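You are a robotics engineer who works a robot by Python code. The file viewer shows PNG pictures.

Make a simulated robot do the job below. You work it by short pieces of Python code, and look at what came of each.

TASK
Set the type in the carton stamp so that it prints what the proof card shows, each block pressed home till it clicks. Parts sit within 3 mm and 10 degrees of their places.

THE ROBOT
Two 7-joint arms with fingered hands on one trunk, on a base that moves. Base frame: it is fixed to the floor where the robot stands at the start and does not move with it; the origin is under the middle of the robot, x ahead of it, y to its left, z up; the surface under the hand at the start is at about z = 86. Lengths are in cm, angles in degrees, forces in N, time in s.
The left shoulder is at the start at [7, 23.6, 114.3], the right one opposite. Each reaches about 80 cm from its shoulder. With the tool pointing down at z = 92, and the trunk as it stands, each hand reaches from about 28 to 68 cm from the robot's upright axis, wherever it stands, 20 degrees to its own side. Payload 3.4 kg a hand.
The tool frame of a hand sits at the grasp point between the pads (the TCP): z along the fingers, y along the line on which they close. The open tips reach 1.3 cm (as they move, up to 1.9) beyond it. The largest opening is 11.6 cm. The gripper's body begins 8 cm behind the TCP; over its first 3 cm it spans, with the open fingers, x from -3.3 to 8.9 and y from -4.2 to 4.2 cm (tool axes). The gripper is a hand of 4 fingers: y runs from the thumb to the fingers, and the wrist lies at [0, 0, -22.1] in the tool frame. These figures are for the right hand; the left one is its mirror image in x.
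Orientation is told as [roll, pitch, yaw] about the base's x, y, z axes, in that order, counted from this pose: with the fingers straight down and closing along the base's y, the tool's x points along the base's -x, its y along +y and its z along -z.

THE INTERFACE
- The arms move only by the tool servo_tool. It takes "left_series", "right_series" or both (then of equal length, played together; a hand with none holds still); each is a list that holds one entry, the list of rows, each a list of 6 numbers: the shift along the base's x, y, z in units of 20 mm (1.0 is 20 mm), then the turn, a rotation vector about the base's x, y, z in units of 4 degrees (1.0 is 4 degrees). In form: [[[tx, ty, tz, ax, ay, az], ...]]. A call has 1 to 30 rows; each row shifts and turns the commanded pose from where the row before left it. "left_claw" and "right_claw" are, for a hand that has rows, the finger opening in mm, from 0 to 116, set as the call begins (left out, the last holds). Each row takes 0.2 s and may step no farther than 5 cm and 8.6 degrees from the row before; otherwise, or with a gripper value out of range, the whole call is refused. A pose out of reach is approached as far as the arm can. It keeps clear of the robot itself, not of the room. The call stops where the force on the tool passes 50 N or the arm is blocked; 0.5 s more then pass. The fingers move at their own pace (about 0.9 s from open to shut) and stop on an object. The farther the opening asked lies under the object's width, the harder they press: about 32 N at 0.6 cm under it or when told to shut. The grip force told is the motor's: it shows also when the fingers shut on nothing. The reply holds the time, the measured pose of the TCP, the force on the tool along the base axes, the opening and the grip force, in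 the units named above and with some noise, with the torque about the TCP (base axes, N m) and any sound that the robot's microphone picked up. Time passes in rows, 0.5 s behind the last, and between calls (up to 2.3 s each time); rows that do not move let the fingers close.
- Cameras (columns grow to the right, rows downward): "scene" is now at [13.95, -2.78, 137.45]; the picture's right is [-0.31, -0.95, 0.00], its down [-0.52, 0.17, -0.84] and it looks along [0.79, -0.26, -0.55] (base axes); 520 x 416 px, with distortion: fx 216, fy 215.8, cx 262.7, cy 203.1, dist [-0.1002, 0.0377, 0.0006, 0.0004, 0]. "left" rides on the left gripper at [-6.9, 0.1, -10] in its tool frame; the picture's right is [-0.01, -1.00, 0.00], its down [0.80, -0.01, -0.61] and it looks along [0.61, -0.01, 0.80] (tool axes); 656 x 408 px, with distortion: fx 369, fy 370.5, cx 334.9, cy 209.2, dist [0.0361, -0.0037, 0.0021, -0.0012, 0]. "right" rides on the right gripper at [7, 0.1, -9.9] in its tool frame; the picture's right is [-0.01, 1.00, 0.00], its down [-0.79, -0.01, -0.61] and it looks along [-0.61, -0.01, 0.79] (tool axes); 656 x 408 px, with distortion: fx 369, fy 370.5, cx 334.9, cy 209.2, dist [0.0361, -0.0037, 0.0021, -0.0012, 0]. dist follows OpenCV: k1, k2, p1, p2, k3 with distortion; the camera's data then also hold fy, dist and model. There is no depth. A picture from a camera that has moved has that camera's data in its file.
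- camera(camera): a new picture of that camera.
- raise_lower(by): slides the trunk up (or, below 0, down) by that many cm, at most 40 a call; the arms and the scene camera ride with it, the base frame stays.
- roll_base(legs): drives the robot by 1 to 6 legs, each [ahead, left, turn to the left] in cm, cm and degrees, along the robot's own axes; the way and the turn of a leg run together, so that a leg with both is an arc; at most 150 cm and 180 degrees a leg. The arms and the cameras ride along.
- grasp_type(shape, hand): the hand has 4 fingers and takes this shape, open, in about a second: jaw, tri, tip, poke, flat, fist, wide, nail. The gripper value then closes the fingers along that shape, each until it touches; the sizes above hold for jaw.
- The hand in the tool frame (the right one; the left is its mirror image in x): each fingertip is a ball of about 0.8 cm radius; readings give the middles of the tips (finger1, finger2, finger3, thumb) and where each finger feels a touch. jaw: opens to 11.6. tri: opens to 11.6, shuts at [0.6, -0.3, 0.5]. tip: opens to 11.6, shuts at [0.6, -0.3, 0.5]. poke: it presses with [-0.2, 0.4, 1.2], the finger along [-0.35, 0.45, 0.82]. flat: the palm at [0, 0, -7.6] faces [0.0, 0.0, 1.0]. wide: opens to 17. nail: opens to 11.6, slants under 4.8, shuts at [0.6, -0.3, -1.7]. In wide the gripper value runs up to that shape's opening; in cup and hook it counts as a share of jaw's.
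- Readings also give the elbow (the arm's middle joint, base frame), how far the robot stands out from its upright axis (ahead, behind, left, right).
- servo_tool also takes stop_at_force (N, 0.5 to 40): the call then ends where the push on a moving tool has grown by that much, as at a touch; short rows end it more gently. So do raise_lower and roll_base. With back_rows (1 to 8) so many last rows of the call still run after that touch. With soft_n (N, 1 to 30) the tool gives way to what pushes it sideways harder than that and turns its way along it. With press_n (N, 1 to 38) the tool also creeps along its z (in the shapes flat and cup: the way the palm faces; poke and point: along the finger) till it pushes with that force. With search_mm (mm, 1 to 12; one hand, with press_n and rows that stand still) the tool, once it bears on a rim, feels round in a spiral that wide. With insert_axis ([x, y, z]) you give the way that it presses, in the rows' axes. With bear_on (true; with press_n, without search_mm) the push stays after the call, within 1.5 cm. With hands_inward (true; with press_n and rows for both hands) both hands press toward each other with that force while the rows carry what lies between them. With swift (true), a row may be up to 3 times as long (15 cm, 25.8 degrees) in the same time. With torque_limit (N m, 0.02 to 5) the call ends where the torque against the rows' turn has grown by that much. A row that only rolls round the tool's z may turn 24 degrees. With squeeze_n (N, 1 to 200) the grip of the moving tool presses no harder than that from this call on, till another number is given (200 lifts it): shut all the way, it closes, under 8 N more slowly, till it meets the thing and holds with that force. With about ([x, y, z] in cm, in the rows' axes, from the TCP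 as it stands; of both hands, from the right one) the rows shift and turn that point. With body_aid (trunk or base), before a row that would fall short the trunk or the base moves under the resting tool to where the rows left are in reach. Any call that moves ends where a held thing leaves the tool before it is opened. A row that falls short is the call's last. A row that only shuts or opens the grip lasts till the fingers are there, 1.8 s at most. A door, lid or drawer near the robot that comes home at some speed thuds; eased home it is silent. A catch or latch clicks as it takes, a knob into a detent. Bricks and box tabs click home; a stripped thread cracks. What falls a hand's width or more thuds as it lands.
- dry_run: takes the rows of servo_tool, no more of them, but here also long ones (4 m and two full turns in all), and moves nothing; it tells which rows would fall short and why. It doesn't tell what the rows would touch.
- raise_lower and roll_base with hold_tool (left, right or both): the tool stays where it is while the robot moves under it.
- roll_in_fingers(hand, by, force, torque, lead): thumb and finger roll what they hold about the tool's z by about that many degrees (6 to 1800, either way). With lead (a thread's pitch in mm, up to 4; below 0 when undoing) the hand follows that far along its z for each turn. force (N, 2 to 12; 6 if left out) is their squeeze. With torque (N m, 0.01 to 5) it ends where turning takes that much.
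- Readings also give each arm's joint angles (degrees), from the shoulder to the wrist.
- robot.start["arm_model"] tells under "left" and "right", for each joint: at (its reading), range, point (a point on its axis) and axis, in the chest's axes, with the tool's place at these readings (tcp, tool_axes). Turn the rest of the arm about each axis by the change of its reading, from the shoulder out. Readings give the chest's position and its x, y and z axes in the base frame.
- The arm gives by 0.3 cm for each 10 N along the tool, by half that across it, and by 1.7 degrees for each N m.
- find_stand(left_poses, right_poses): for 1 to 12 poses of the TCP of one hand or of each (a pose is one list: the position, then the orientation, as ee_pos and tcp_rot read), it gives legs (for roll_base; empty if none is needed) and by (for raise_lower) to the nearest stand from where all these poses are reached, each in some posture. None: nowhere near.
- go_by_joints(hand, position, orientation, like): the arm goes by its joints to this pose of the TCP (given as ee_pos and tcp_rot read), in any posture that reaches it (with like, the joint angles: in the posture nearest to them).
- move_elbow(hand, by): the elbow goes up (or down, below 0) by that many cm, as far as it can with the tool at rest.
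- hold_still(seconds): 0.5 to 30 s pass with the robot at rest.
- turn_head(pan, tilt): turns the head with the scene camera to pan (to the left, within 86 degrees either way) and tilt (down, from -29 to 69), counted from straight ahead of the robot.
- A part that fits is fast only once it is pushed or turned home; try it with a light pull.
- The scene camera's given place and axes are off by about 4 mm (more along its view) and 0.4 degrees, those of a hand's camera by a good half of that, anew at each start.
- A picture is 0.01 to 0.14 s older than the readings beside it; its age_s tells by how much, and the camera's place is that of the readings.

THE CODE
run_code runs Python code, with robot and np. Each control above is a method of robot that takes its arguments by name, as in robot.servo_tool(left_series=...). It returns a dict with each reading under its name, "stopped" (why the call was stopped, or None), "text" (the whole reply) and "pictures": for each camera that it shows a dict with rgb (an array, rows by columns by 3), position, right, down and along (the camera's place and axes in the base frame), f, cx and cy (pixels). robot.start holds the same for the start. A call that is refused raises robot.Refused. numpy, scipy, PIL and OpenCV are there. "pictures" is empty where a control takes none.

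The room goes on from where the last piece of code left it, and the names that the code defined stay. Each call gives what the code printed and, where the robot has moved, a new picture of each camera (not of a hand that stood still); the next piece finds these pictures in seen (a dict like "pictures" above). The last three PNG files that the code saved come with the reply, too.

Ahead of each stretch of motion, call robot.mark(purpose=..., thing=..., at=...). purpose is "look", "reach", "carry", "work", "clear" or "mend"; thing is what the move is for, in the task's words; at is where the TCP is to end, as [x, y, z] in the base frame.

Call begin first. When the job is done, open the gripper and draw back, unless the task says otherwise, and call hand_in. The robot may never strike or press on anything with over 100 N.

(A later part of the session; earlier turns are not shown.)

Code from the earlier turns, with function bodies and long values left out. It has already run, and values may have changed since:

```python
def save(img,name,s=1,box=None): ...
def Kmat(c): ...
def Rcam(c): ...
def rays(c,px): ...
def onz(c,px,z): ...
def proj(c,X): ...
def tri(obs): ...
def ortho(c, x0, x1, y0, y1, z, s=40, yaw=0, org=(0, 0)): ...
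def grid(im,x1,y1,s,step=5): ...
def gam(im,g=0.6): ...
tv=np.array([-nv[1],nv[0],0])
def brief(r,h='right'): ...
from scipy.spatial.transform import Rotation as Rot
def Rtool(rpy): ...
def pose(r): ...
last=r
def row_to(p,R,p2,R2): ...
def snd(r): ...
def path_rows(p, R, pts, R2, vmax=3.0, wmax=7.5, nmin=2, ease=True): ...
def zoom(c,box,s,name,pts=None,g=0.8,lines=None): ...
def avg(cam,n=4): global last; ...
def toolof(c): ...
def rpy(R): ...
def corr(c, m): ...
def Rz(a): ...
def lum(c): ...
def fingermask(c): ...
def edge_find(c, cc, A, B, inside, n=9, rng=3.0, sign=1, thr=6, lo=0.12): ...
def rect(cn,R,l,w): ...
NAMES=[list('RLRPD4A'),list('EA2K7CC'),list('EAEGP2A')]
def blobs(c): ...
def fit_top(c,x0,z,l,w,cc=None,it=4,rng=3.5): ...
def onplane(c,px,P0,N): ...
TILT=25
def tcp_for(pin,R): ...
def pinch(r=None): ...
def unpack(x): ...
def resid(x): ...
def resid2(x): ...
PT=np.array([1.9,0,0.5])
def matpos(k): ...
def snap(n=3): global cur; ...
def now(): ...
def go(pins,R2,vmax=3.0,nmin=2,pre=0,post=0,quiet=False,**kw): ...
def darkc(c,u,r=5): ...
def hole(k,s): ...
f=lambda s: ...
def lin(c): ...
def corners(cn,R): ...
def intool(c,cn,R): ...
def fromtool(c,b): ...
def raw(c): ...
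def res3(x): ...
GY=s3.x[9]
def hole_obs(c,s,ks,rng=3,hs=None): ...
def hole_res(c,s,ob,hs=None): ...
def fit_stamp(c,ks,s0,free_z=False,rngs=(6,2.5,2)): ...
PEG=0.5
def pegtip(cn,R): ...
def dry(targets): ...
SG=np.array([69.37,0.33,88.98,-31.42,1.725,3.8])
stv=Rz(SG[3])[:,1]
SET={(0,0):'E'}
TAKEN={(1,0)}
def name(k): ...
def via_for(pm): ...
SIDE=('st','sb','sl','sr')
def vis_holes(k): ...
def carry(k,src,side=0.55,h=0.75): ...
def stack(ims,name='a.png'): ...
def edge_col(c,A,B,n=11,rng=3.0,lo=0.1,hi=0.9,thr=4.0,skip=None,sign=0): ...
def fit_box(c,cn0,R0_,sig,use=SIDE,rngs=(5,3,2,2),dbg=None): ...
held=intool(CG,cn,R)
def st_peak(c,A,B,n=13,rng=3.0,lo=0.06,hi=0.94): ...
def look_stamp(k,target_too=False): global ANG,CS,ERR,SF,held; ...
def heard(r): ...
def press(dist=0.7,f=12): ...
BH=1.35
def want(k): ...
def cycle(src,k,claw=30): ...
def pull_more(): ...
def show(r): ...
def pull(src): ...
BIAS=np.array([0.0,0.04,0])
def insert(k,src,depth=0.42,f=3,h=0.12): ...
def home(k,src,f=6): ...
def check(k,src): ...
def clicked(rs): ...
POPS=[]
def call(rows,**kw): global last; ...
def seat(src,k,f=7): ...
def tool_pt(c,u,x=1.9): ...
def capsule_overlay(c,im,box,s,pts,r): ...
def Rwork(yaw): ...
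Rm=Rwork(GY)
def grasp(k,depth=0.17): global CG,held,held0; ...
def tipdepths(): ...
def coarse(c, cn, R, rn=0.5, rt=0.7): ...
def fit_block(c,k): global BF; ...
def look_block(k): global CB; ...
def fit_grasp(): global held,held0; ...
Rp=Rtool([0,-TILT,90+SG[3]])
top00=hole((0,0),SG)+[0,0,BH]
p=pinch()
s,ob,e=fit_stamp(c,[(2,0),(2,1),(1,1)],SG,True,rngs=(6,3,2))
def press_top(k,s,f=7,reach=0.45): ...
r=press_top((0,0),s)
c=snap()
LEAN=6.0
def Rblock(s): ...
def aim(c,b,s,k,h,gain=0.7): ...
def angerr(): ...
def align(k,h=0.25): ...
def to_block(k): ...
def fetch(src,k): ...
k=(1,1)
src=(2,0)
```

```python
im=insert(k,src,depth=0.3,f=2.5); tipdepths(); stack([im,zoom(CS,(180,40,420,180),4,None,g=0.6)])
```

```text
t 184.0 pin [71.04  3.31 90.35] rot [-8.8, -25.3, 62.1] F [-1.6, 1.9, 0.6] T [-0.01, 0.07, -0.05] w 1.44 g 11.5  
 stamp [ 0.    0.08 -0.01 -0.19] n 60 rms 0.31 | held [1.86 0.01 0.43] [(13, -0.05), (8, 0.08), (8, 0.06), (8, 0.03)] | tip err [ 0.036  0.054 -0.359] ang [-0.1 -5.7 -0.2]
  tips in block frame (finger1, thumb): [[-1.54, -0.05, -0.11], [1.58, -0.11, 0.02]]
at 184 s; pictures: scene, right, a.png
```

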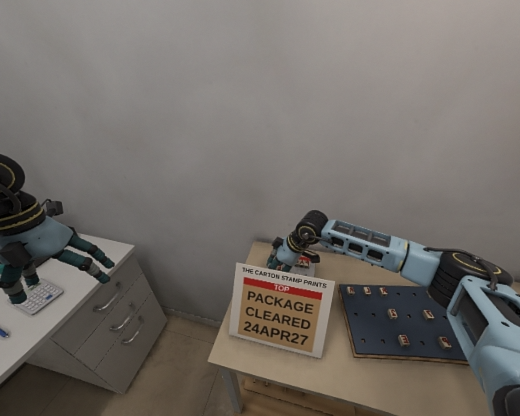

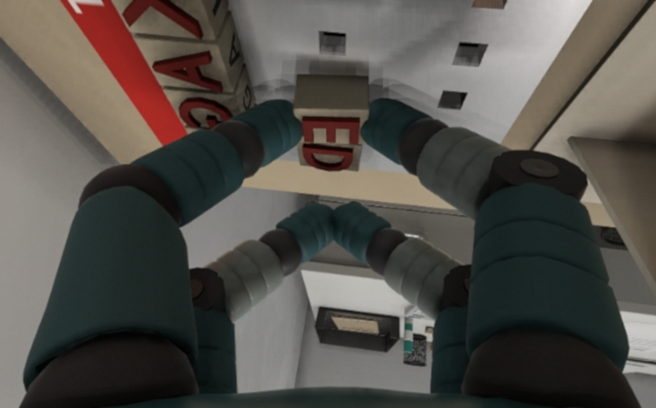

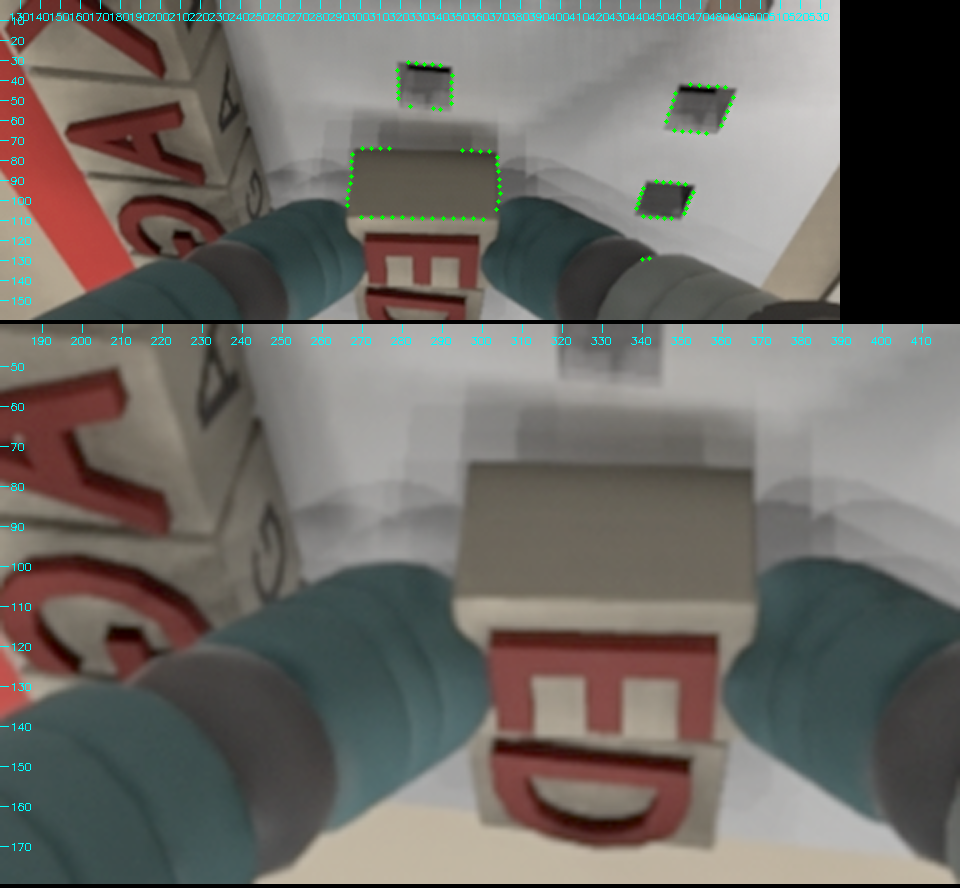

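```python
def release(k,src):
    robot.mark(purpose='clear',thing=name(src),at=list(tcp_for(hole(k,SF)+[0,0,BH+2.0],Rp)))
    r=call([[0]*6],right_claw=24); show(r); print('  touch',r.get('right_touch')); tipdepths()
    c=snap(); im=zoom(c,(180,40,420,180),2,None,g=0.6)
    return im
def rise(k):
    global CP1,SP
    r=go([hole(k,SG)+[0,0,BH+2.0]],Rp,vmax=0.9)
    c=CP1=snap(); o=fit_stamp(c,vis_holes(k),SG,True,rngs=(7,3,2)); SP=o[0] if o else SG.copy(); d=[]
    cn,R,x,info=fit_box(c,hole(k,SP)+[0,0,BH+0.1],Rz(SP[3]),[.1,.05,.2,2,3,3],use=SIDE,rngs=(5,3,2,2),dbg=d)
    print('  stamp',(SP-SG)[:4].round(2),'loose block',(x+[0,0,.1,0,0,0]).round(2),[v for v in info.values()])
    return zoom(c,(180,0,420,140),2,None,g=0.6,pts=d[0][0]),x
i0=release(k,src); assert not POPS
i1,x=rise(k); stack([np.hstack([i0,i1])])
```

```text
t 185.0 pin [71.09  3.28 90.34] rot [-8.9, -25.3, 62.1] F [-0.8, 0.0, 0.6] T [-0.01, 0.0, 0.02] w 2.25 g 0.1  
  touch [[2.35, 2.29, 1.38], None, None, None]
  tips in block frame (finger1, thumb): [[-2.03, -0.01, -0.14], [1.94, -0.06, 0.08]]
t 186.4 pin [71.14  3.33 92.28] rot [0.3, -25.2, 58.0] F [-0.3, 0.1, 0.6] T [0.01, 0.02, 0.03] w 2.45 g 0.1  
  stamp [ 0.15 -0.01  0.04 -0.1 ] loose block [-0.03  0.03  0.12 -0.16 -0.09  0.32] [(13, -0.04), (8, 0.05), (8, -0.04), (8, 0.04)]
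at 186 s; pictures: scene, right, a.png
```

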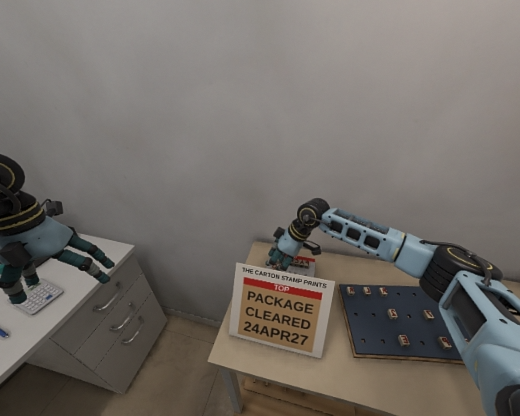

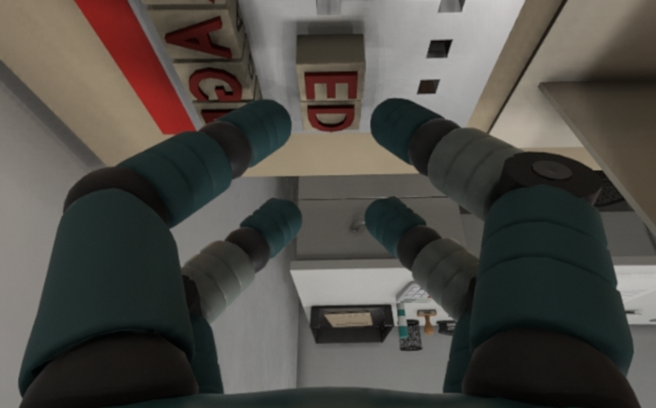

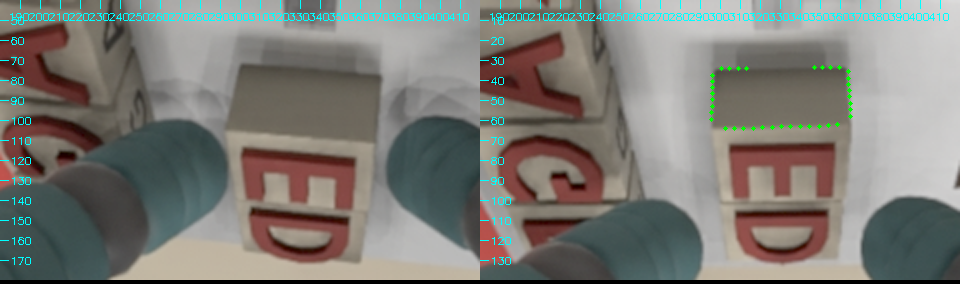

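```python
def press_top(k,s,src,f=7,reach=0.6):
    top=hole(k,s)+[0,0,BH]; p,R=now()
    robot.mark(purpose='work',thing=name(src)+' pressed home',at=list(tcp_for(top+[0,0,1.35],R)))
    a=top+[0,0,1.7]; b=top+[0,0,reach]
    n=int(np.ceil((a[2]-b[2])/0.14))
    rows=np.vstack([np.zeros((1,6)),path_rows(p,R,[tcp_for(a,R)],R,vmax=0.2,nmin=2,ease=False),np.tile([0,0,-(a[2]-b[2])/2/n,0,0,0],(n,1))])
    r=call(rows,stop_at_force=f,right_claw=0,squeeze_n=12); show(r); print('  height over top %.2f'%(pinch()[2]-top[2]))
    c=snap(); o=fit_stamp(c,vis_holes(k),s,True,rngs=(5,3,2)); s=o[0] if o else s; d=[]
    cn,R,x,info=fit_box(c,hole(k,s)+[0,0,BH],Rz(s[3]),[.1,.02,.2,.5,1,1],use=SIDE,rngs=(5,3,2,2),dbg=d)
    print('  pressed block',x.round(2),[v for v in info.values()])
    ok=clicked([r]) and not POPS
    if ok: SET[k]=want(k)
    print('SEATED' if ok else 'NO CLICK')
    return ok,zoom(c,(180,0,420,140),2,None,g=0.6,pts=d[0][0])
ok,im=press_top(k,SP,src); stack([im])
```

```text
>> 190.0 ['heard: snap']
t 190.0 pin [71.28  3.43 91.64] rot [0.2, -24.9, 58.1] F [-0.5, -0.3, 1.9] T [-0.03, 0.05, 0.0] w 0.00 g 11.4 stopped in row 11 (right hand): the force on the tool changed by as much as was asked; the ['heard: snap']
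  height over top 1.27
  pressed block [-0.01  0.02  0.01  0.5   0.09  0.48] [(4, 1.99), (8, -0.09), (8, -0.14), (8, 0.08)]
SEATED
at 190 s; pictures: scene, right, a.png
```

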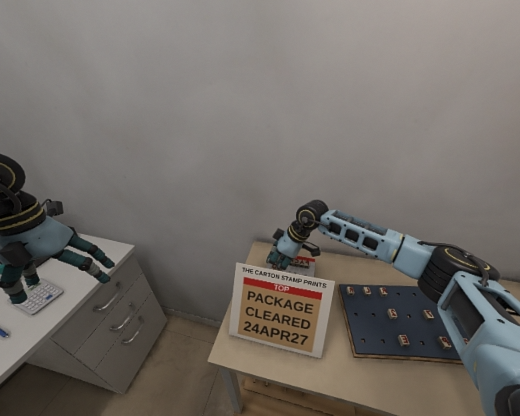

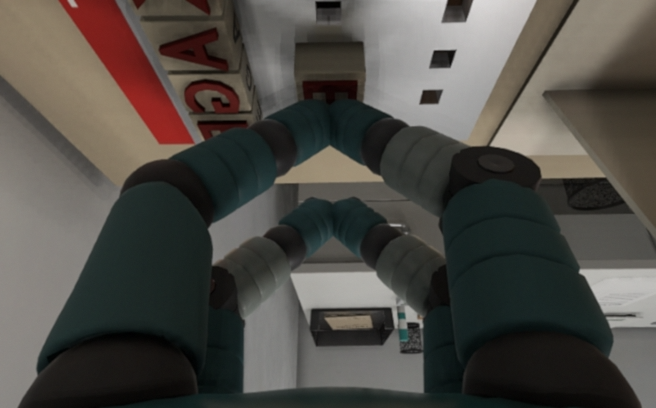

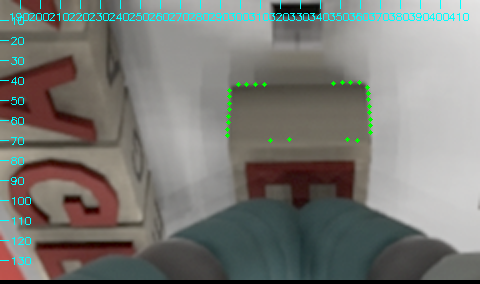

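```python
def finish(src,k):
    ims=[insert(k,src,depth=0.28,f=2.5)]
    if ERR[2]>-0.13 and np.abs(ERR[:2]).max()<0.25:
        print('on the rim: again'); ims.append(insert(k,src,depth=0.28,f=3))
    if ERR[2]>-0.13 or np.abs(ERR[:2]).max()>0.2 or POPS or heard(last):
        print('NOT IN / CHECK'); stack(ims); return False
    return finish2(src,k,ims)
def finish2(src,k,ims=[]):
    i0=release(k,src); i1,x=rise(k)
    if POPS or np.abs(x[:2]).max()>0.15 or abs(x[2])>0.15 or np.abs(x[3:]).max()>4:
        print('CHECK LOOSE BLOCK'); stack(ims+[np.hstack([i0,i1])]); return False
    ok,i2=press_top(k,SP,src,reach=0.35); stack(ims+[np.hstack([i0,i1,i2])]); return ok
def cycle(src,k):
    fetch(src,k)
    if np.abs(ERR[:2]).max()<0.25 and 0.05<ERR[2]<0.5 and np.abs(angerr()).max()<3 and not POPS: return finish(src,k)
    print('CHECK ALIGNMENT')
cycle((0,0),(1,2))
```

```text
t 193.5 pin [ 56.98 -14.36  90.85] rot [-4.9, -25.2, 70.0] F [0.0, 0.0, -0.5] T [0.01, -0.03, -0.03] w 2.88 g 0.1  
type block R off grid [ 0.01  0.02 -0.04] yaw 0.2 {'st': (13, 0.17), 'sb': (8, -0.2), 'sl': (7, 0.15), 'sr': (6, -0.87), 'tl': (7, -0.13), 'tr': (7, 0.08)}
t 195.1 pin [ 57.15 -14.3   88.88] rot [-4.9, -25.1, 70.0] F [-0.3, 1.1, 1.9] T [0.01, 0.06, 0.02] w 2.89 g 0.0  
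t 196.0 pin [ 57.23 -14.34  88.79] rot [-4.9, -25.2, 70.0] F [-0.4, 0.4, -0.5] T [0.01, 0.01, 0.02] w 1.94 g 12.1  
held [1.8  0.01 0.36] [-0.01  0.04 -0.01  0.56 -0.54  0.45] {'st': (13, 0.13), 'sb': (8, -0.13), 'sl': (8, 0.04), 'sr': (8, -0.04)} [[1.91, 1.12, 0.4], None, None, [1.95, -1.16, 0.31]]
  tips in block frame (finger1, thumb): [[-1.67, -0.11, -0.07], [1.61, -0.18, 0.01]]
t 198.5 pin [69.85  1.54 91.26] rot [-10.8, -24.3, 62.8] F [0.6, -0.7, -0.6] T [0.02, 0.02, 0.04] w 1.92 g 11.9  
 stamp [ 0.    0.09  0.05 -0.07] n 60 rms 0.08 | held [1.82 0.03 0.33] [(13, -0.04), (8, 0.03), (7, 0.11), (8, -0.0)] | tip err [-0.102 -0.606  0.706] ang [-0.2 -6.9  0.8]
t 199.4 pin [70.04  2.06 90.79] rot [-10.9, -24.3, 62.7] F [-0.1, 0.4, -0.3] T [0.02, 0.03, 0.01] w 1.92 g 11.9  
 stamp [ 0.07 -0.08  0.01  0.05] n 71 rms 0.41 | held [1.82 0.02 0.32] [(13, -0.03), (8, 0.05), (7, 0.17), (8, -0.15)] | tip err [-0.07   0.05   0.248] ang [-0.2 -6.9  0.3]
  tips in block frame (finger1, thumb): [[-1.66, -0.06, -0.07], [1.62, -0.15, -0.04]]
t 201.4 pin [70.11  2.02 90.3 ] rot [-10.8, -24.3, 62.7] F [-0.4, -0.7, -0.4] T [0.0, 0.03, 0.02] w 1.92 g 12.1 stopped in row 6 (right hand): the force on the tool changed by as much as was asked; the  
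 stamp [-0.04 -0.02  0.01 -0.01] n 61 rms 0.17 | held [1.83 0.02 0.31] [(13, -0.1), (8, 0.1), (7, 0.0), (8, -0.12)] | tip err [ 0.036  0.086 -0.21 ] ang [-0.8 -6.4 -0.1]
t 202.2 pin [70.14  2.01 90.31] rot [-10.9, -24.3, 62.7] F [0.7, -0.1, -0.1] T [0.02, 0.01, 0.0] w 2.31 g 0.0  
  touch None
  tips in block frame (finger1, thumb): [[-1.93, -0.04, -0.25], [1.97, -0.03, 0.05]]
t 203.4 pin [70.32  1.78 92.24] rot [-0.5, -24.9, 58.8] F [0.3, -1.0, 0.4] T [-0.02, 0.03, 0.02] w 2.36 g 0.0  
  stamp [ 0.03 -0.1  -0.03 -0.08] loose block [ 0.12  0.   -0.01  0.12  0.84  1.58] [(5, -0.08), (0, 0.0), (1, -2.71), (5, 0.25)]
   >> 206.2 ['heard: snap']
t 206.2 pin [70.3   1.9  91.52] rot [-0.5, -24.8, 58.8] F [0.1, -0.5, 2.9] T [-0.06, 0.04, -0.03] w 0.00 g 12.4 stopped in row 11 (right hand): the force on the tool changed by as much as was asked; the ['heard: snap']
  height over top 1.22
  pressed block [ 0.01  0.    0.05 -0.01 -0.2  -0.65] [(0, 0.0), (8, -0.01), (8, -0.03), (8, 0.03)]
SEATED
at 206 s; pictures: scene, right, f.png, a.png
```

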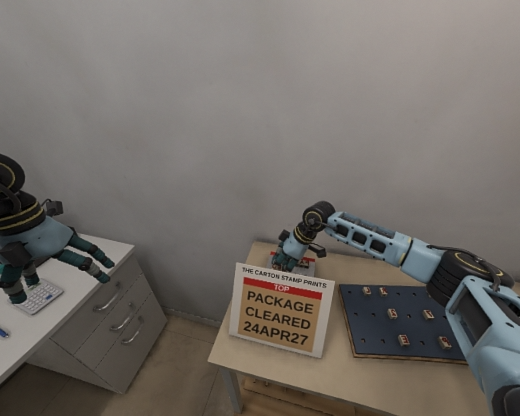

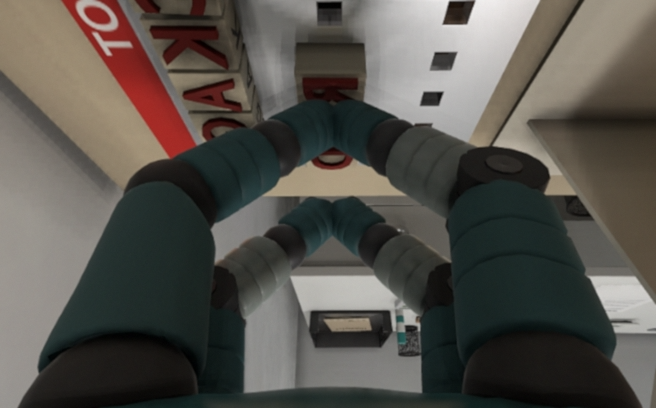

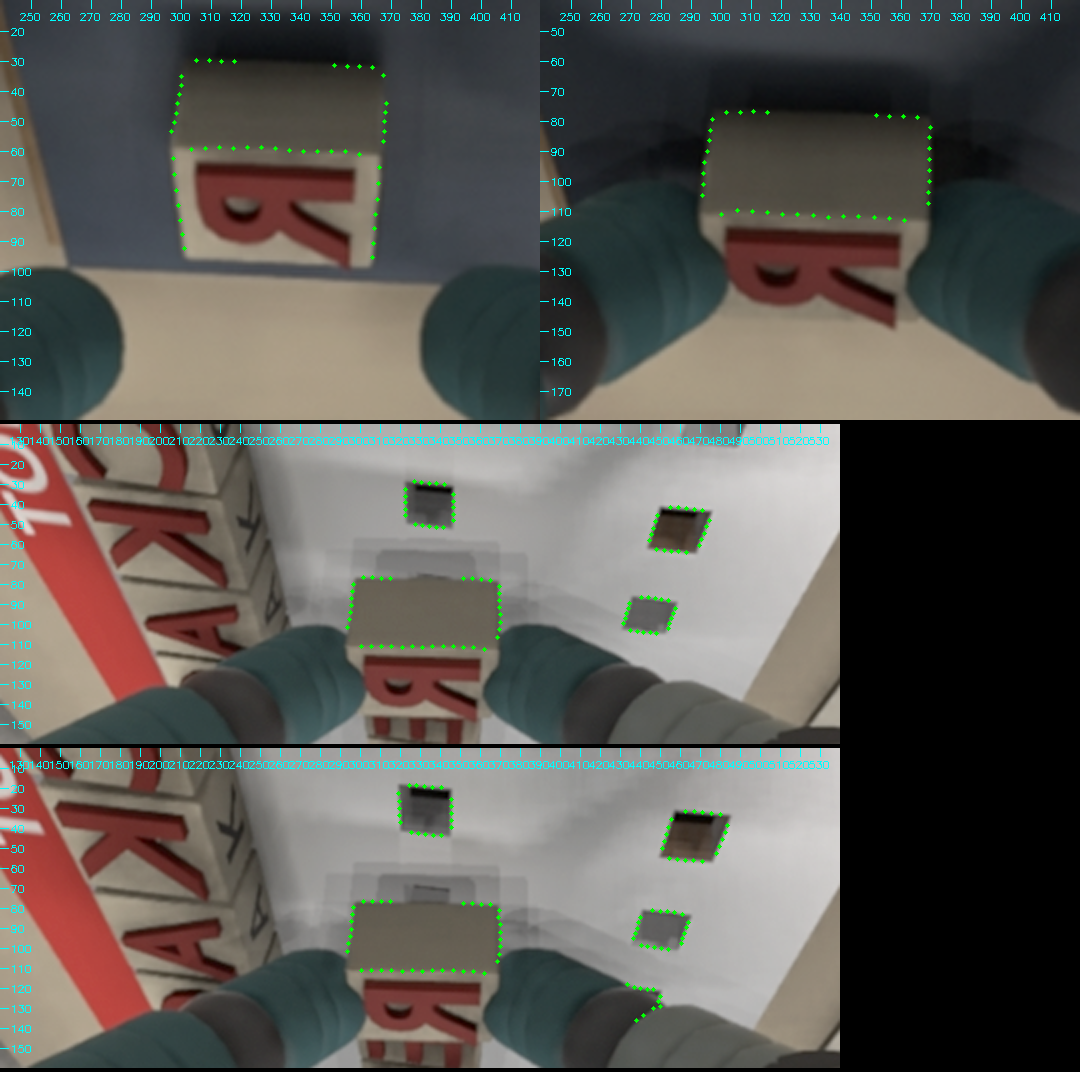

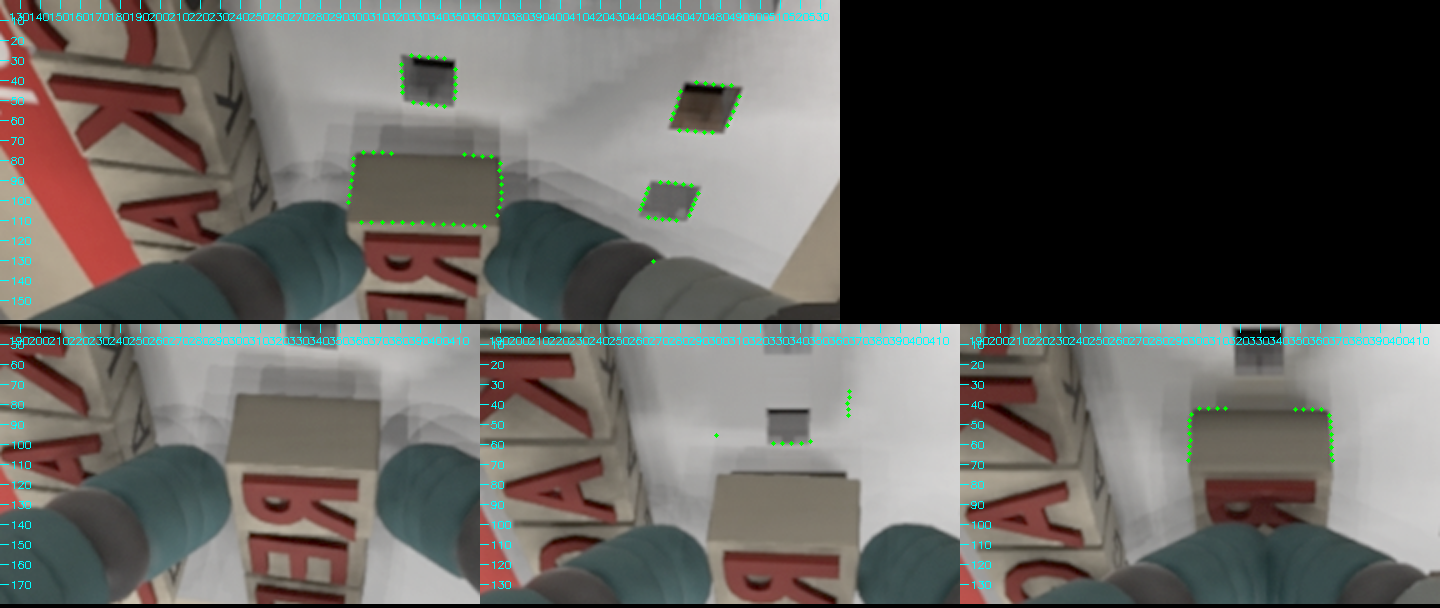

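```python
LEAN=7.0
def release(k,src,claw=26):
    robot.mark(purpose='clear',thing=name(src),at=list(tcp_for(hole(k,SF)+[0,0,BH+2.0],Rp)))
    for i in range(2):
        r=call([[0]*6],right_claw=claw+3*i); show(r); print('  touch',r.get('right_touch')); tipdepths()
        c=snap(); d=[]
        cn,R,x,info=fit_box(c,*fromtool(c,held),[.2,.1,.2,3,6,3],use=SIDE,rngs=(7,5,3,2,2),dbg=d)
        print('  after opening, block moved',x.round(2),[v for v in info.values()])
        free=abs(x[4])>2.5 or x[2]<-0.08
        if free or POPS: break
    return free,zoom(c,(180,40,420,180),2,None,g=0.6,pts=d[0][0])
def rise(k):
    global CP1,SP
    r=go([hole(k,SG)+[0,0,BH+2.0]],Rp,vmax=0.9)
    c=CP1=snap(); o=fit_stamp(c,vis_holes(k),SG,True,rngs=(7,3,2)); SP=o[0] if o else SG.copy(); d=[]
    cn,R,x,info=fit_box(c,hole(k,SP)+[0,0,BH+0.1],Rz(SP[3]),[.1,.05,.2,2,3,3],use=SIDE,rngs=(5,3,2,2),dbg=d)
    print('  stamp',(SP-SG)[:4].round(2),'loose block',(x+[0,0,.1,0,0,0]).round(2),[v for v in info.values()])
    good=info['sb'][0]>=6 and info['sl'][0]>=5 and info['sr'][0]>=5 and np.abs(x[:2]).max()<0.15 and abs(x[2])<0.15 and np.abs(x[3:]).max()<4
    return zoom(c,(180,0,420,140),2,None,g=0.6,pts=d[0][0]),good
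def finish2(src,k,ims=[]):
    free,i0=release(k,src)
    if not free or POPS: print('CHECK RELEASE'); stack(ims+[i0]); return False
    i1,good=rise(k)
    if POPS or not good:
        print('CHECK LOOSE BLOCK'); stack(ims+[np.hstack([i0,i1])]); return False
    ok,i2=press_top(k,SP,src,reach=0.35); stack(ims+[np.hstack([i0,i1,i2])]); return ok
cycle((2,6),(1,3))
```

```text
t 212.4 pin [ 32.99 -36.88  90.76] rot [-4.5, -24.9, 70.0] F [-0.3, 0.7, 0.1] T [0.0, 0.0, 0.0] w 3.03 g 0.1  
type block A off grid [ 0.1  -0.05 -0.11] yaw 0.4 {'st': (13, -0.07), 'sb': (8, 0.07), 'sl': (8, -0.0), 'sr': (8, -0.12), 'tl': (7, -0.11), 'tr': (7, 0.24)}
t 213.6 pin [ 32.91 -36.77  88.79] rot [-4.5, -25.0, 70.1] F [0.0, -0.2, 0.3] T [-0.02, 0.05, -0.01] w 3.03 g 0.1  
t 214.7 pin [ 32.89 -36.77  88.76] rot [-4.5, -24.9, 70.0] F [-0.5, 0.0, 0.9] T [-0.02, 0.01, -0.01] w 1.79 g 11.3  
held [1.9  0.04 0.27] [-0.04 -0.05  0.03  0.08 -2.43  0.41] {'st': (13, -0.04), 'sb': (8, 0.02), 'sl': (8, 0.11), 'sr': (8, 0.0)} [[1.83, 1.11, 0.41], None, None, [1.9, -1.13, 0.41]]
  tips in block frame (finger1, thumb): [[-1.7, 0.08, -0.15], [1.7, 0.1, -0.05]]
t 219.3 pin [68.97  0.06 91.48] rot [-9.6, -24.5, 62.3] F [-0.5, -0.3, -0.1] T [0.01, 0.0, -0.03] w 1.75 g 12.5  
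 stamp [-0.06 -0.03 -0.01 -0.05] n 70 rms 0.09 | held [1.92 0.02 0.29] [(13, 0.09), (8, -0.02), (8, 0.03), (7, -0.05)] | tip err [ 0.038 -0.577  0.925] ang [ 0.2 -7.7 -0.6]
t 220.3 pin [69.26  0.7  90.68] rot [-9.6, -24.5, 62.3] F [0.3, 1.1, -1.2] T [0.0, 0.02, 0.03] w 1.71 g 12.0  
 stamp [ 0.07 -0.07  0.04 -0.  ] n 70 rms 0.17 | held [ 1.93 -0.06  0.27] [(13, -0.04), (8, 0.02), (8, 0.04), (7, -0.04)] | tip err [-0.023  0.016  0.186] ang [-0.1 -7.1 -0.8]
  tips in block frame (finger1, thumb): [[-1.56, 0.09, -0.17], [1.66, 0.08, -0.08]]
t 221.9 pin [69.33  0.71 90.33] rot [-9.6, -24.5, 62.3] F [0.9, -0.5, 0.3] T [-0.07, -0.01, 0.0] w 1.70 g 12.1  
 stamp [-0.03  0.03  0.07 -0.2 ] n 61 rms 0.23 | held [ 1.94 -0.09  0.23] [(13, -0.06), (8, 0.1), (8, 0.04), (8, -0.12)] | tip err [ 0.036  0.044 -0.236] ang [-0.7 -6.9 -0.9]
t 223.4 pin [69.31  0.74 90.35] rot [-9.6, -24.5, 62.3] F [0.0, 0.4, 1.5] T [0.01, 0.02, 0.03] w 2.59 g 0.1  
  touch [[2.34, 2.15, 1.44], None, None, None]
  tips in block frame (finger1, thumb): [[-2.05, 0.16, -0.28], [2.06, 0.13, -0.21]]
  after opening, block moved [ 0.1  -0.11 -0.1   1.59  0.95  0.58] [(13, -0.0), (8, -0.01), (8, 0.28), (8, -0.07)]
t 225.2 pin [69.53  0.25 92.19] rot [-0.4, -25.3, 58.4] F [0.9, -0.1, -0.3] T [0.03, 0.01, 0.0] w 2.74 g 0.0  
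  stamp [ 0.19 -0.03 -0.02 -0.13] loose block [-0.03  0.01  0.14 -0.38 -0.46  2.68] [(13, 0.03), (8, 0.01), (8, -0.02), (8, 0.01)]
   >> 228.3 ['heard: snap']
t 228.3 pin [69.16  0.26 91.62] rot [-0.5, -25.2, 58.4] F [0.0, -0.3, 1.7] T [0.01, 0.08, 0.0] w 0.02 g 11.7 stopped in row 9 (right hand): the force on the tool changed by as much as was asked; the  ['heard: snap']
  height over top 1.30
  pressed block [ 0.14  0.    0.03  0.36 -1.18  0.79] [(9, 0.34), (5, -0.16), (7, -0.01), (0, 0.0)]
SEATED
at 228 s; pictures: scene, right, f.png, a.png
```

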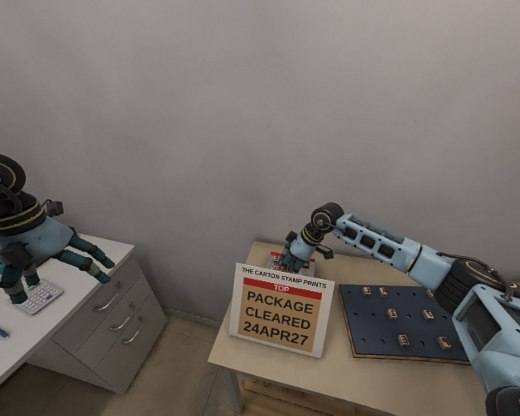

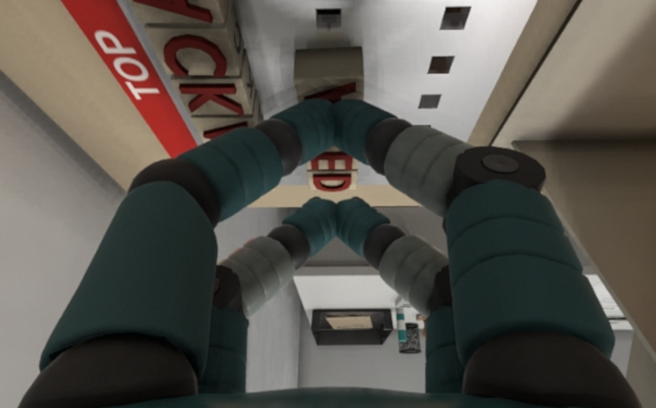

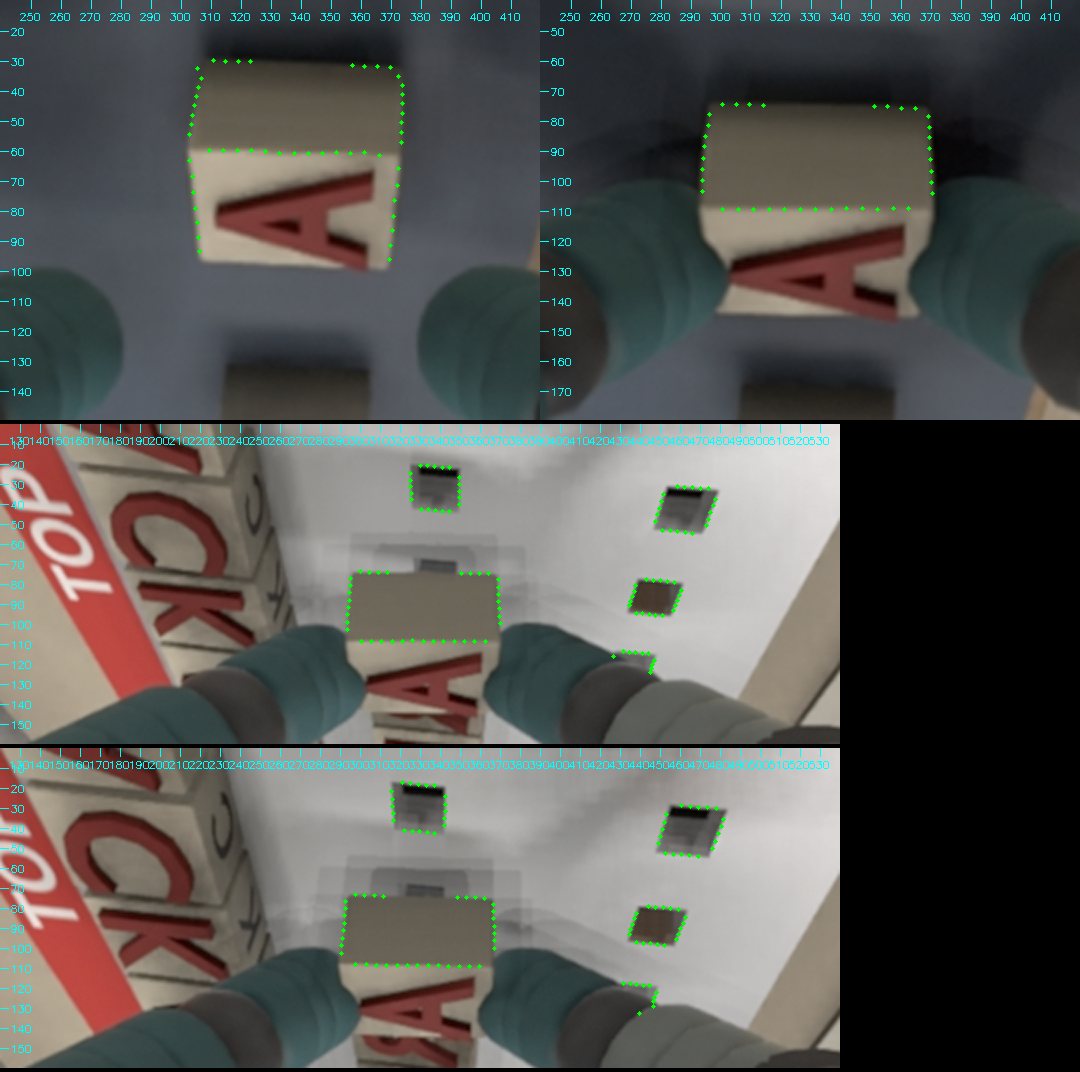

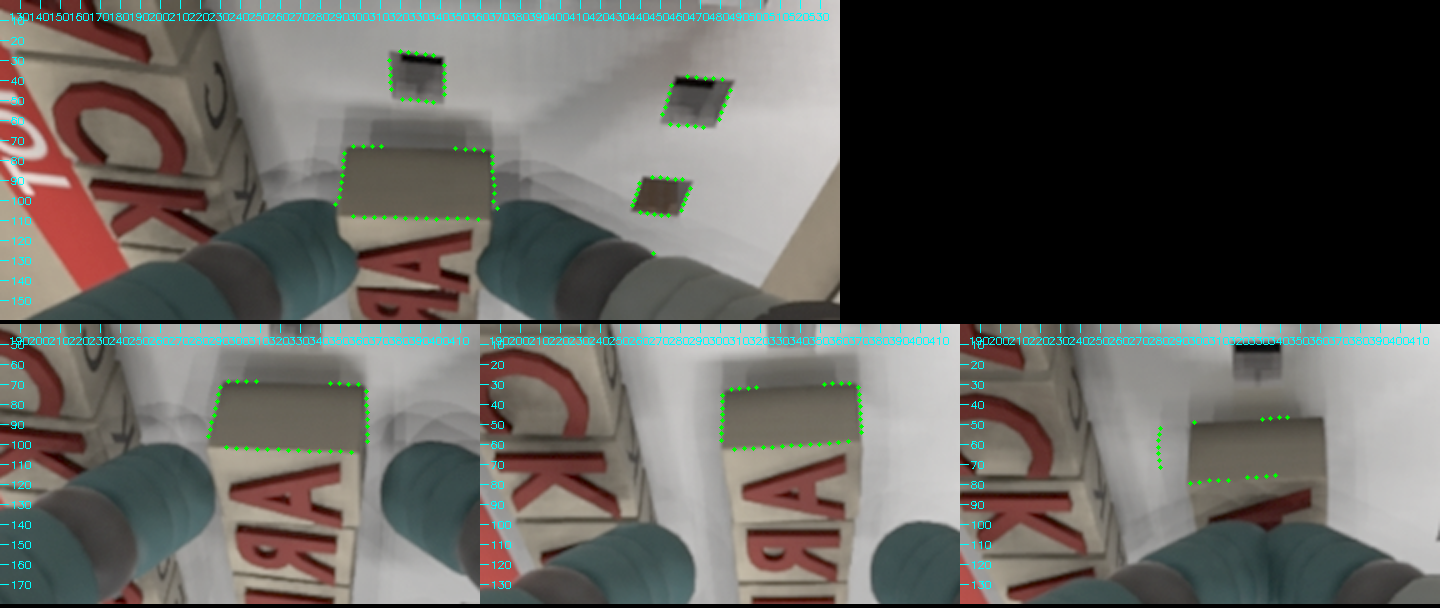

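```python
def release(k,src,claw=26):
    robot.mark(purpose='clear',thing=name(src),at=list(tcp_for(hole(k,SF)+[0,0,BH+2.0],Rp)))
    for i in range(2):
        r=call([[0]*6],right_claw=claw+3*i); show(r); print('  touch',r.get('right_touch')); tipdepths()
        c=snap(); d=[]
        cn,R,x,info=fit_box(c,*fromtool(c,held),[.2,.1,.2,3,6,3],use=SIDE,rngs=(7,5,3,2,2),dbg=d)
        print('  after opening, block moved',x.round(2),[v for v in info.values()])
        free=abs(x[4])>2.5 or x[2]<-0.08 or r['right_width']>=2.5
        if free or POPS: break
    return free,zoom(c,(180,40,420,180),2,None,g=0.6,pts=d[0][0])
cycle((2,2),(1,4))
```

```text
t 232.7 pin [ 40.35 -18.47  90.83] rot [-4.7, -25.0, 70.2] F [0.5, 0.2, 0.1] T [0.05, 0.02, 0.05] w 2.95 g 0.0  
type block E off grid [ 0.05 -0.02 -0.12] yaw 0.1 {'st': (13, 0.0), 'sb': (8, 0.07), 'sl': (7, -0.13), 'sr': (8, -0.12), 'tl': (7, -0.2), 'tr': (7, 0.23)}
t 234.0 pin [ 40.45 -18.34  88.85] rot [-4.7, -25.0, 70.2] F [-0.2, 0.7, 1.1] T [-0.01, 0.02, -0.02] w 2.95 g 0.2  
t 235.1 pin [ 40.46 -18.34  88.85] rot [-4.7, -25.0, 70.2] F [0.0, 0.4, 1.5] T [-0.04, 0.05, 0.02] w 1.37 g 11.8  
held [1.78 0.16 0.41] [-0.04  0.04 -0.06 -0.08 -2.35  0.1 ] {'st': (13, -0.05), 'sb': (8, 0.03), 'sl': (8, -0.03), 'sr': (8, -0.0)} [[1.91, 1.25, 0.54], None, None, [1.92, -0.9, 0.4]]
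  tips in block frame (finger1, thumb): [[-1.61, -0.05, -0.13], [1.65, -0.1, -0.03]]
t 238.6 pin [68.02 -1.79 91.38] rot [-9.9, -24.8, 63.1] F [-1.0, -0.7, 0.0] T [0.02, 0.02, -0.01] w 1.34 g 11.8  
 stamp [ 0.12 -0.   -0.03 -0.17] n 63 rms 0.35 | held [1.81 0.16 0.42] [(13, 0.03), (8, 0.01), (8, 0.0), (8, -0.02)] | tip err [ 0.073 -0.747  0.71 ] ang [ 0.1 -7.2  0.9]
t 239.6 pin [68.39 -0.94 91.03] rot [-9.9, -24.8, 63.1] F [0.3, 0.3, 0.1] T [0.03, -0.01, -0.01] w 1.34 g 12.4  
 stamp [ 0.03 -0.08  0.14 -0.09] n 73 rms 0.21 | held [1.81 0.16 0.41] [(13, 0.02), (8, 0.05), (8, -0.01), (7, -0.07)] | tip err [0.09  0.121 0.32 ] ang [ 0.  -7.3  0.6]
  tips in block frame (finger1, thumb): [[-1.61, -0.01, -0.11], [1.68, -0.11, -0.09]]
t 241.3 pin [68.46 -0.89 90.36] rot [-10.0, -24.9, 63.3] F [0.1, -1.0, -0.2] T [0.01, 0.01, 0.03] w 1.39 g 11.3  
 stamp [ 0.06 -0.08  0.01 -0.12] n 62 rms 0.25 | held [1.83 0.11 0.35] [(13, -0.06), (8, 0.09), (8, 0.11), (8, -0.07)] | tip err [ 0.034  0.052 -0.232] ang [-0.7 -7.8  0. ]
t 242.4 pin [68.33 -0.89 90.34] rot [-9.9, -24.8, 63.1] F [-0.7, 0.6, -0.6] T [0.04, -0.04, 0.01] w 2.45 g 0.0  
  touch [None, None, None, [2.34, -2.77, 0.77]]
  tips in block frame (finger1, thumb): [[-2.12, 0.0, -0.17], [2.26, 0.05, -0.12]]
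  after opening, block moved [ 0.2  -0.13 -0.12  0.24  5.2  -0.89] [(13, -0.03), (8, 0.0), (8, 0.16), (8, -0.04)]
t 243.6 pin [68.45 -0.97 92.21] rot [-0.3, -24.8, 58.5] F [0.9, -0.5, 0.0] T [-0.01, 0.0, -0.02] w 2.45 g 0.1  
  stamp [ 0.07 -0.11  0.04 -0.11] loose block [-0.03  0.01  0.14 -0.28 -0.37  1.26] [(13, 0.02), (8, 0.0), (8, 0.01), (8, 0.03)]
   >> 247.0 ['heard: snap']
t 247.0 pin [68.4  -1.02 91.54] rot [-0.3, -24.6, 58.4] F [-0.3, 0.0, 1.3] T [-0.01, 0.0, -0.01] w 0.00 g 11.3 stopped in row 10 (right hand): the force on the tool changed by as much as was asked; the ['heard: snap']
  height over top 1.17
  pressed block [-0.01  0.02  0.01  0.76 -0.56  0.78] [(9, 0.6), (8, -0.18), (8, -0.16), (8, 0.12)]
SEATED
at 247 s; pictures: scene, right, f.png, a.png
```

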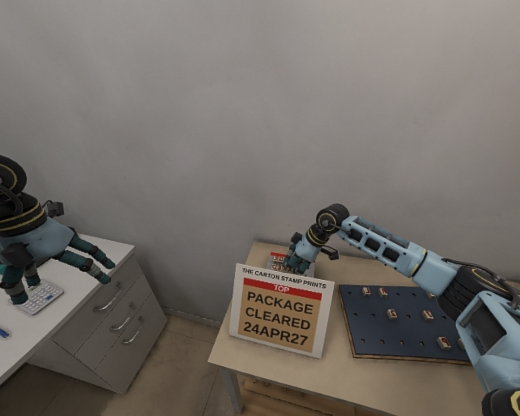

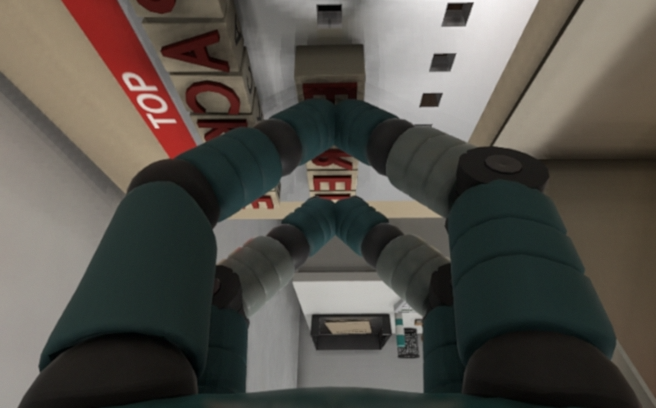

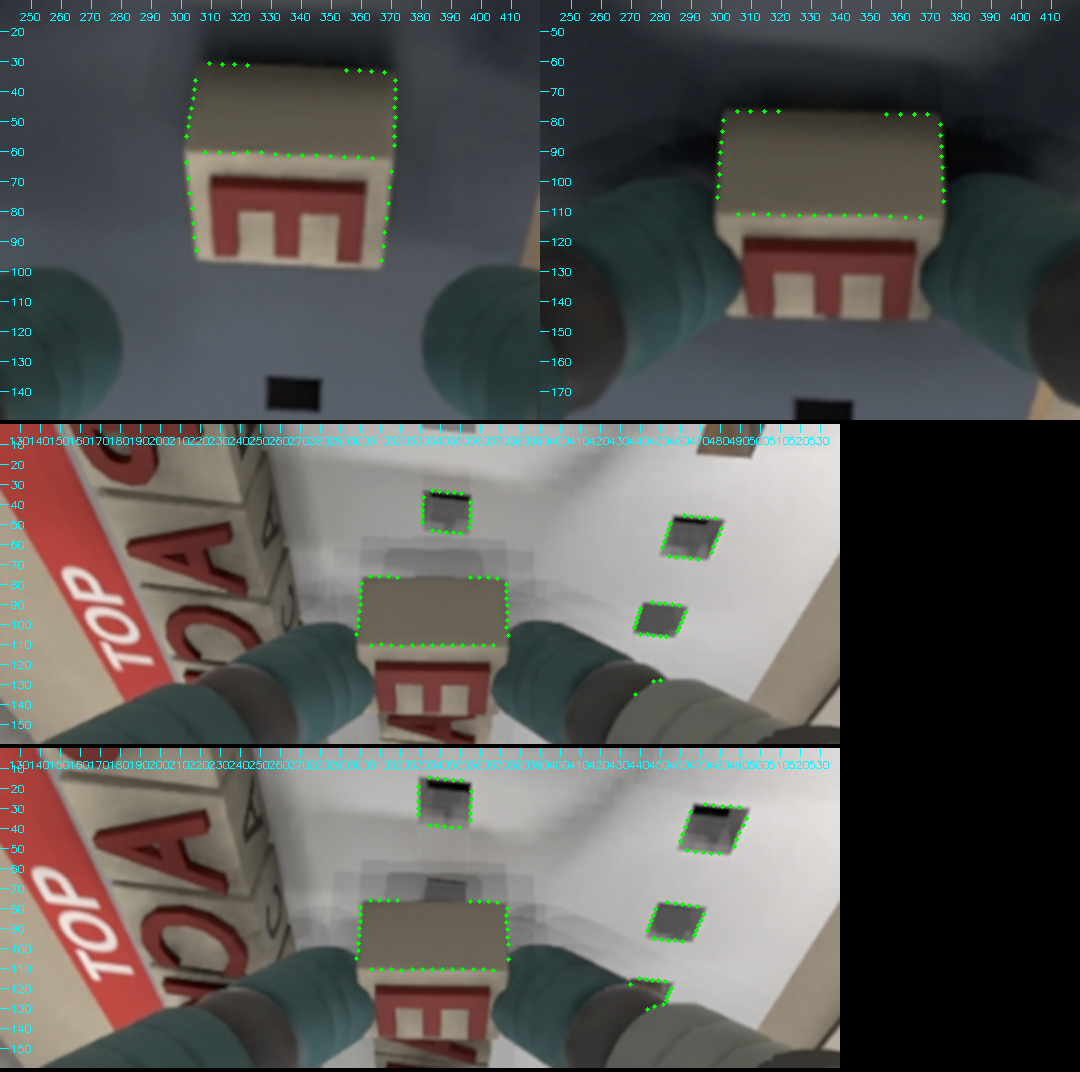

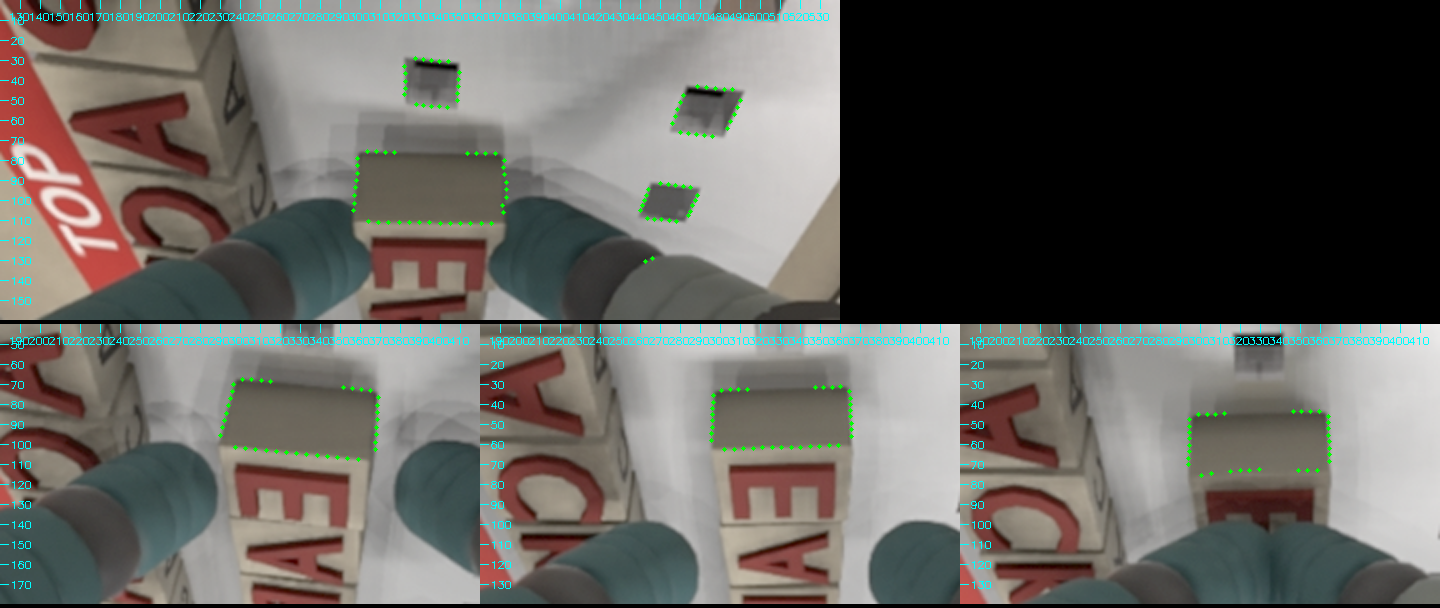

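```python
def grasp(k,depth=0.17):
    global held,held0,CG
    cn,R=BF; R2=Rm; Rn=now()[1]
    if np.degrees(Rot.from_matrix(R2@Rn.T).magnitude())<0.8: R2=Rn
    g=cn-[0,0,depth]-0.05*Rz(GY)[:,0]
    robot.mark(purpose='reach',thing=name(k),at=list(tcp_for(g,R2)))
    r=go([g],R2,vmax=1.0,stop_at_force=5)
    assert not r['stopped']
    r=call([[0]*6],right_claw=8,squeeze_n=12); show(r); TAKEN.add(k)
    CG=snap(); im=fit_grasp(); tipdepths(); return im
cycle((0,1),(1,5))
```

```text
t 250.4 pin [ 55.22 -18.81  90.88] rot [-4.4, -24.9, 69.7] F [0.1, -0.1, -0.7] T [0.02, 0.01, -0.03] w 2.95 g 0.1  
type block L off grid [-0.1  -0.06  0.03] yaw 0.1 {'st': (13, -0.04), 'sb': (8, 0.03), 'sl': (7, 0.0), 'sr': (8, -0.38), 'tl': (7, 0.0), 'tr': (7, 0.18)}
t 251.7 pin [ 55.27 -18.98  88.92] rot [-4.4, -24.9, 69.7] F [0.6, 0.6, 0.3] T [-0.02, 0.04, -0.01] w 2.95 g 0.0  
t 252.8 pin [ 55.26 -18.98  88.91] rot [-4.4, -24.8, 69.7] F [0.1, 0.9, 0.6] T [0.0, 0.0, -0.02] w 1.44 g 11.5  
held [1.73 0.12 0.45] [ 0.01  0.1  -0.07 -0.33 -1.87  0.17] {'st': (13, -0.03), 'sb': (8, 0.08), 'sl': (8, 0.0), 'sr': (8, 0.06)} [[1.93, 1.25, 0.53], None, None, [1.85, -0.98, 0.35]]
  tips in block frame (finger1, thumb): [[-1.75, -0.1, -0.2], [1.6, -0.02, 0.02]]
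t 255.2 pin [67.19 -2.97 91.25] rot [-10.3, -25.0, 62.6] F [-1.0, -1.1, 0.1] T [-0.01, -0.03, 0.0] w 1.43 g 11.9  
 stamp [ 0.05 -0.06 -0.05 -0.19] n 60 rms 0.09 | held [1.76 0.13 0.42] [(13, -0.04), (8, 0.02), (8, 0.07), (7, -0.07)] | tip err [-0.047 -0.494  0.637] ang [-0.2 -7.7  0.2]
t 256.1 pin [67.59 -2.5  90.9 ] rot [-10.2, -24.9, 62.7] F [-0.4, 0.2, -0.6] T [-0.02, -0.01, -0.02] w 1.43 g 12.2  
 stamp [-0.06 -0.06  0.15 -0.  ] n 69 rms 0.18 | held [1.76 0.13 0.42] [(13, -0.0), (8, 0.02), (8, 0.1), (8, -0.1)] | tip err [0.04  0.037 0.251] ang [-0.4 -7.5  0.3]
  tips in block frame (finger1, thumb): [[-1.73, -0.05, -0.21], [1.61, 0.01, -0.0]]
t 257.7 pin [67.42 -2.47 90.53] rot [-10.3, -24.9, 62.6] F [0.6, -1.0, -0.3] T [0.0, 0.01, -0.03] w 1.44 g 12.7  
 stamp [ 0.11  0.   -0.05 -0.15] n 63 rms 0.30 | held [1.76 0.11 0.42] [(13, -0.06), (8, -0.01), (8, 0.05), (8, -0.11)] | tip err [ 0.003  0.018 -0.192] ang [-0.  -7.5  0.4]
t 258.9 pin [67.4  -2.44 90.5 ] rot [-10.2, -25.0, 62.7] F [0.4, 0.2, 0.4] T [-0.02, 0.0, 0.0] w 2.42 g 0.0  
  touch None
  tips in block frame (finger1, thumb): [[-1.95, -0.04, -0.15], [2.2, -0.02, -0.03]]
  after opening, block moved [ 0.18 -0.06 -0.09 -0.18  5.37 -1.82] [(13, -0.02), (8, -0.0), (8, -0.03), (8, -0.05)]
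t 260.2 pin [67.5  -2.56 92.26] rot [0.0, -25.2, 58.7] F [-0.8, 0.0, -0.4] T [-0.01, 0.0, 0.01] w 2.54 g 0.1  
  stamp [ 0.06 -0.12  0.02 -0.21] loose block [-0.03  0.01  0.15 -0.07 -0.26  0.25] [(13, -0.08), (8, -0.02), (8, -0.0), (8, 0.01)]
   >> 263.3 ['heard: snap']
t 263.3 pin [67.62 -2.49 91.53] rot [0.1, -25.1, 58.6] F [0.4, 0.6, 2.3] T [-0.02, 0.02, 0.0] w 0.01 g 11.9 stopped in row 10 (right hand): the force on the tool changed by as much as was asked; the ['heard: snap']
  height over top 1.18
  pressed block [-0.01  0.01  0.    0.98 -0.32  0.36] [(8, 1.01), (8, -0.27), (8, -0.06), (8, 0.02)]
SEATED
at 263 s; pictures: scene, right, f.png, a.png
```

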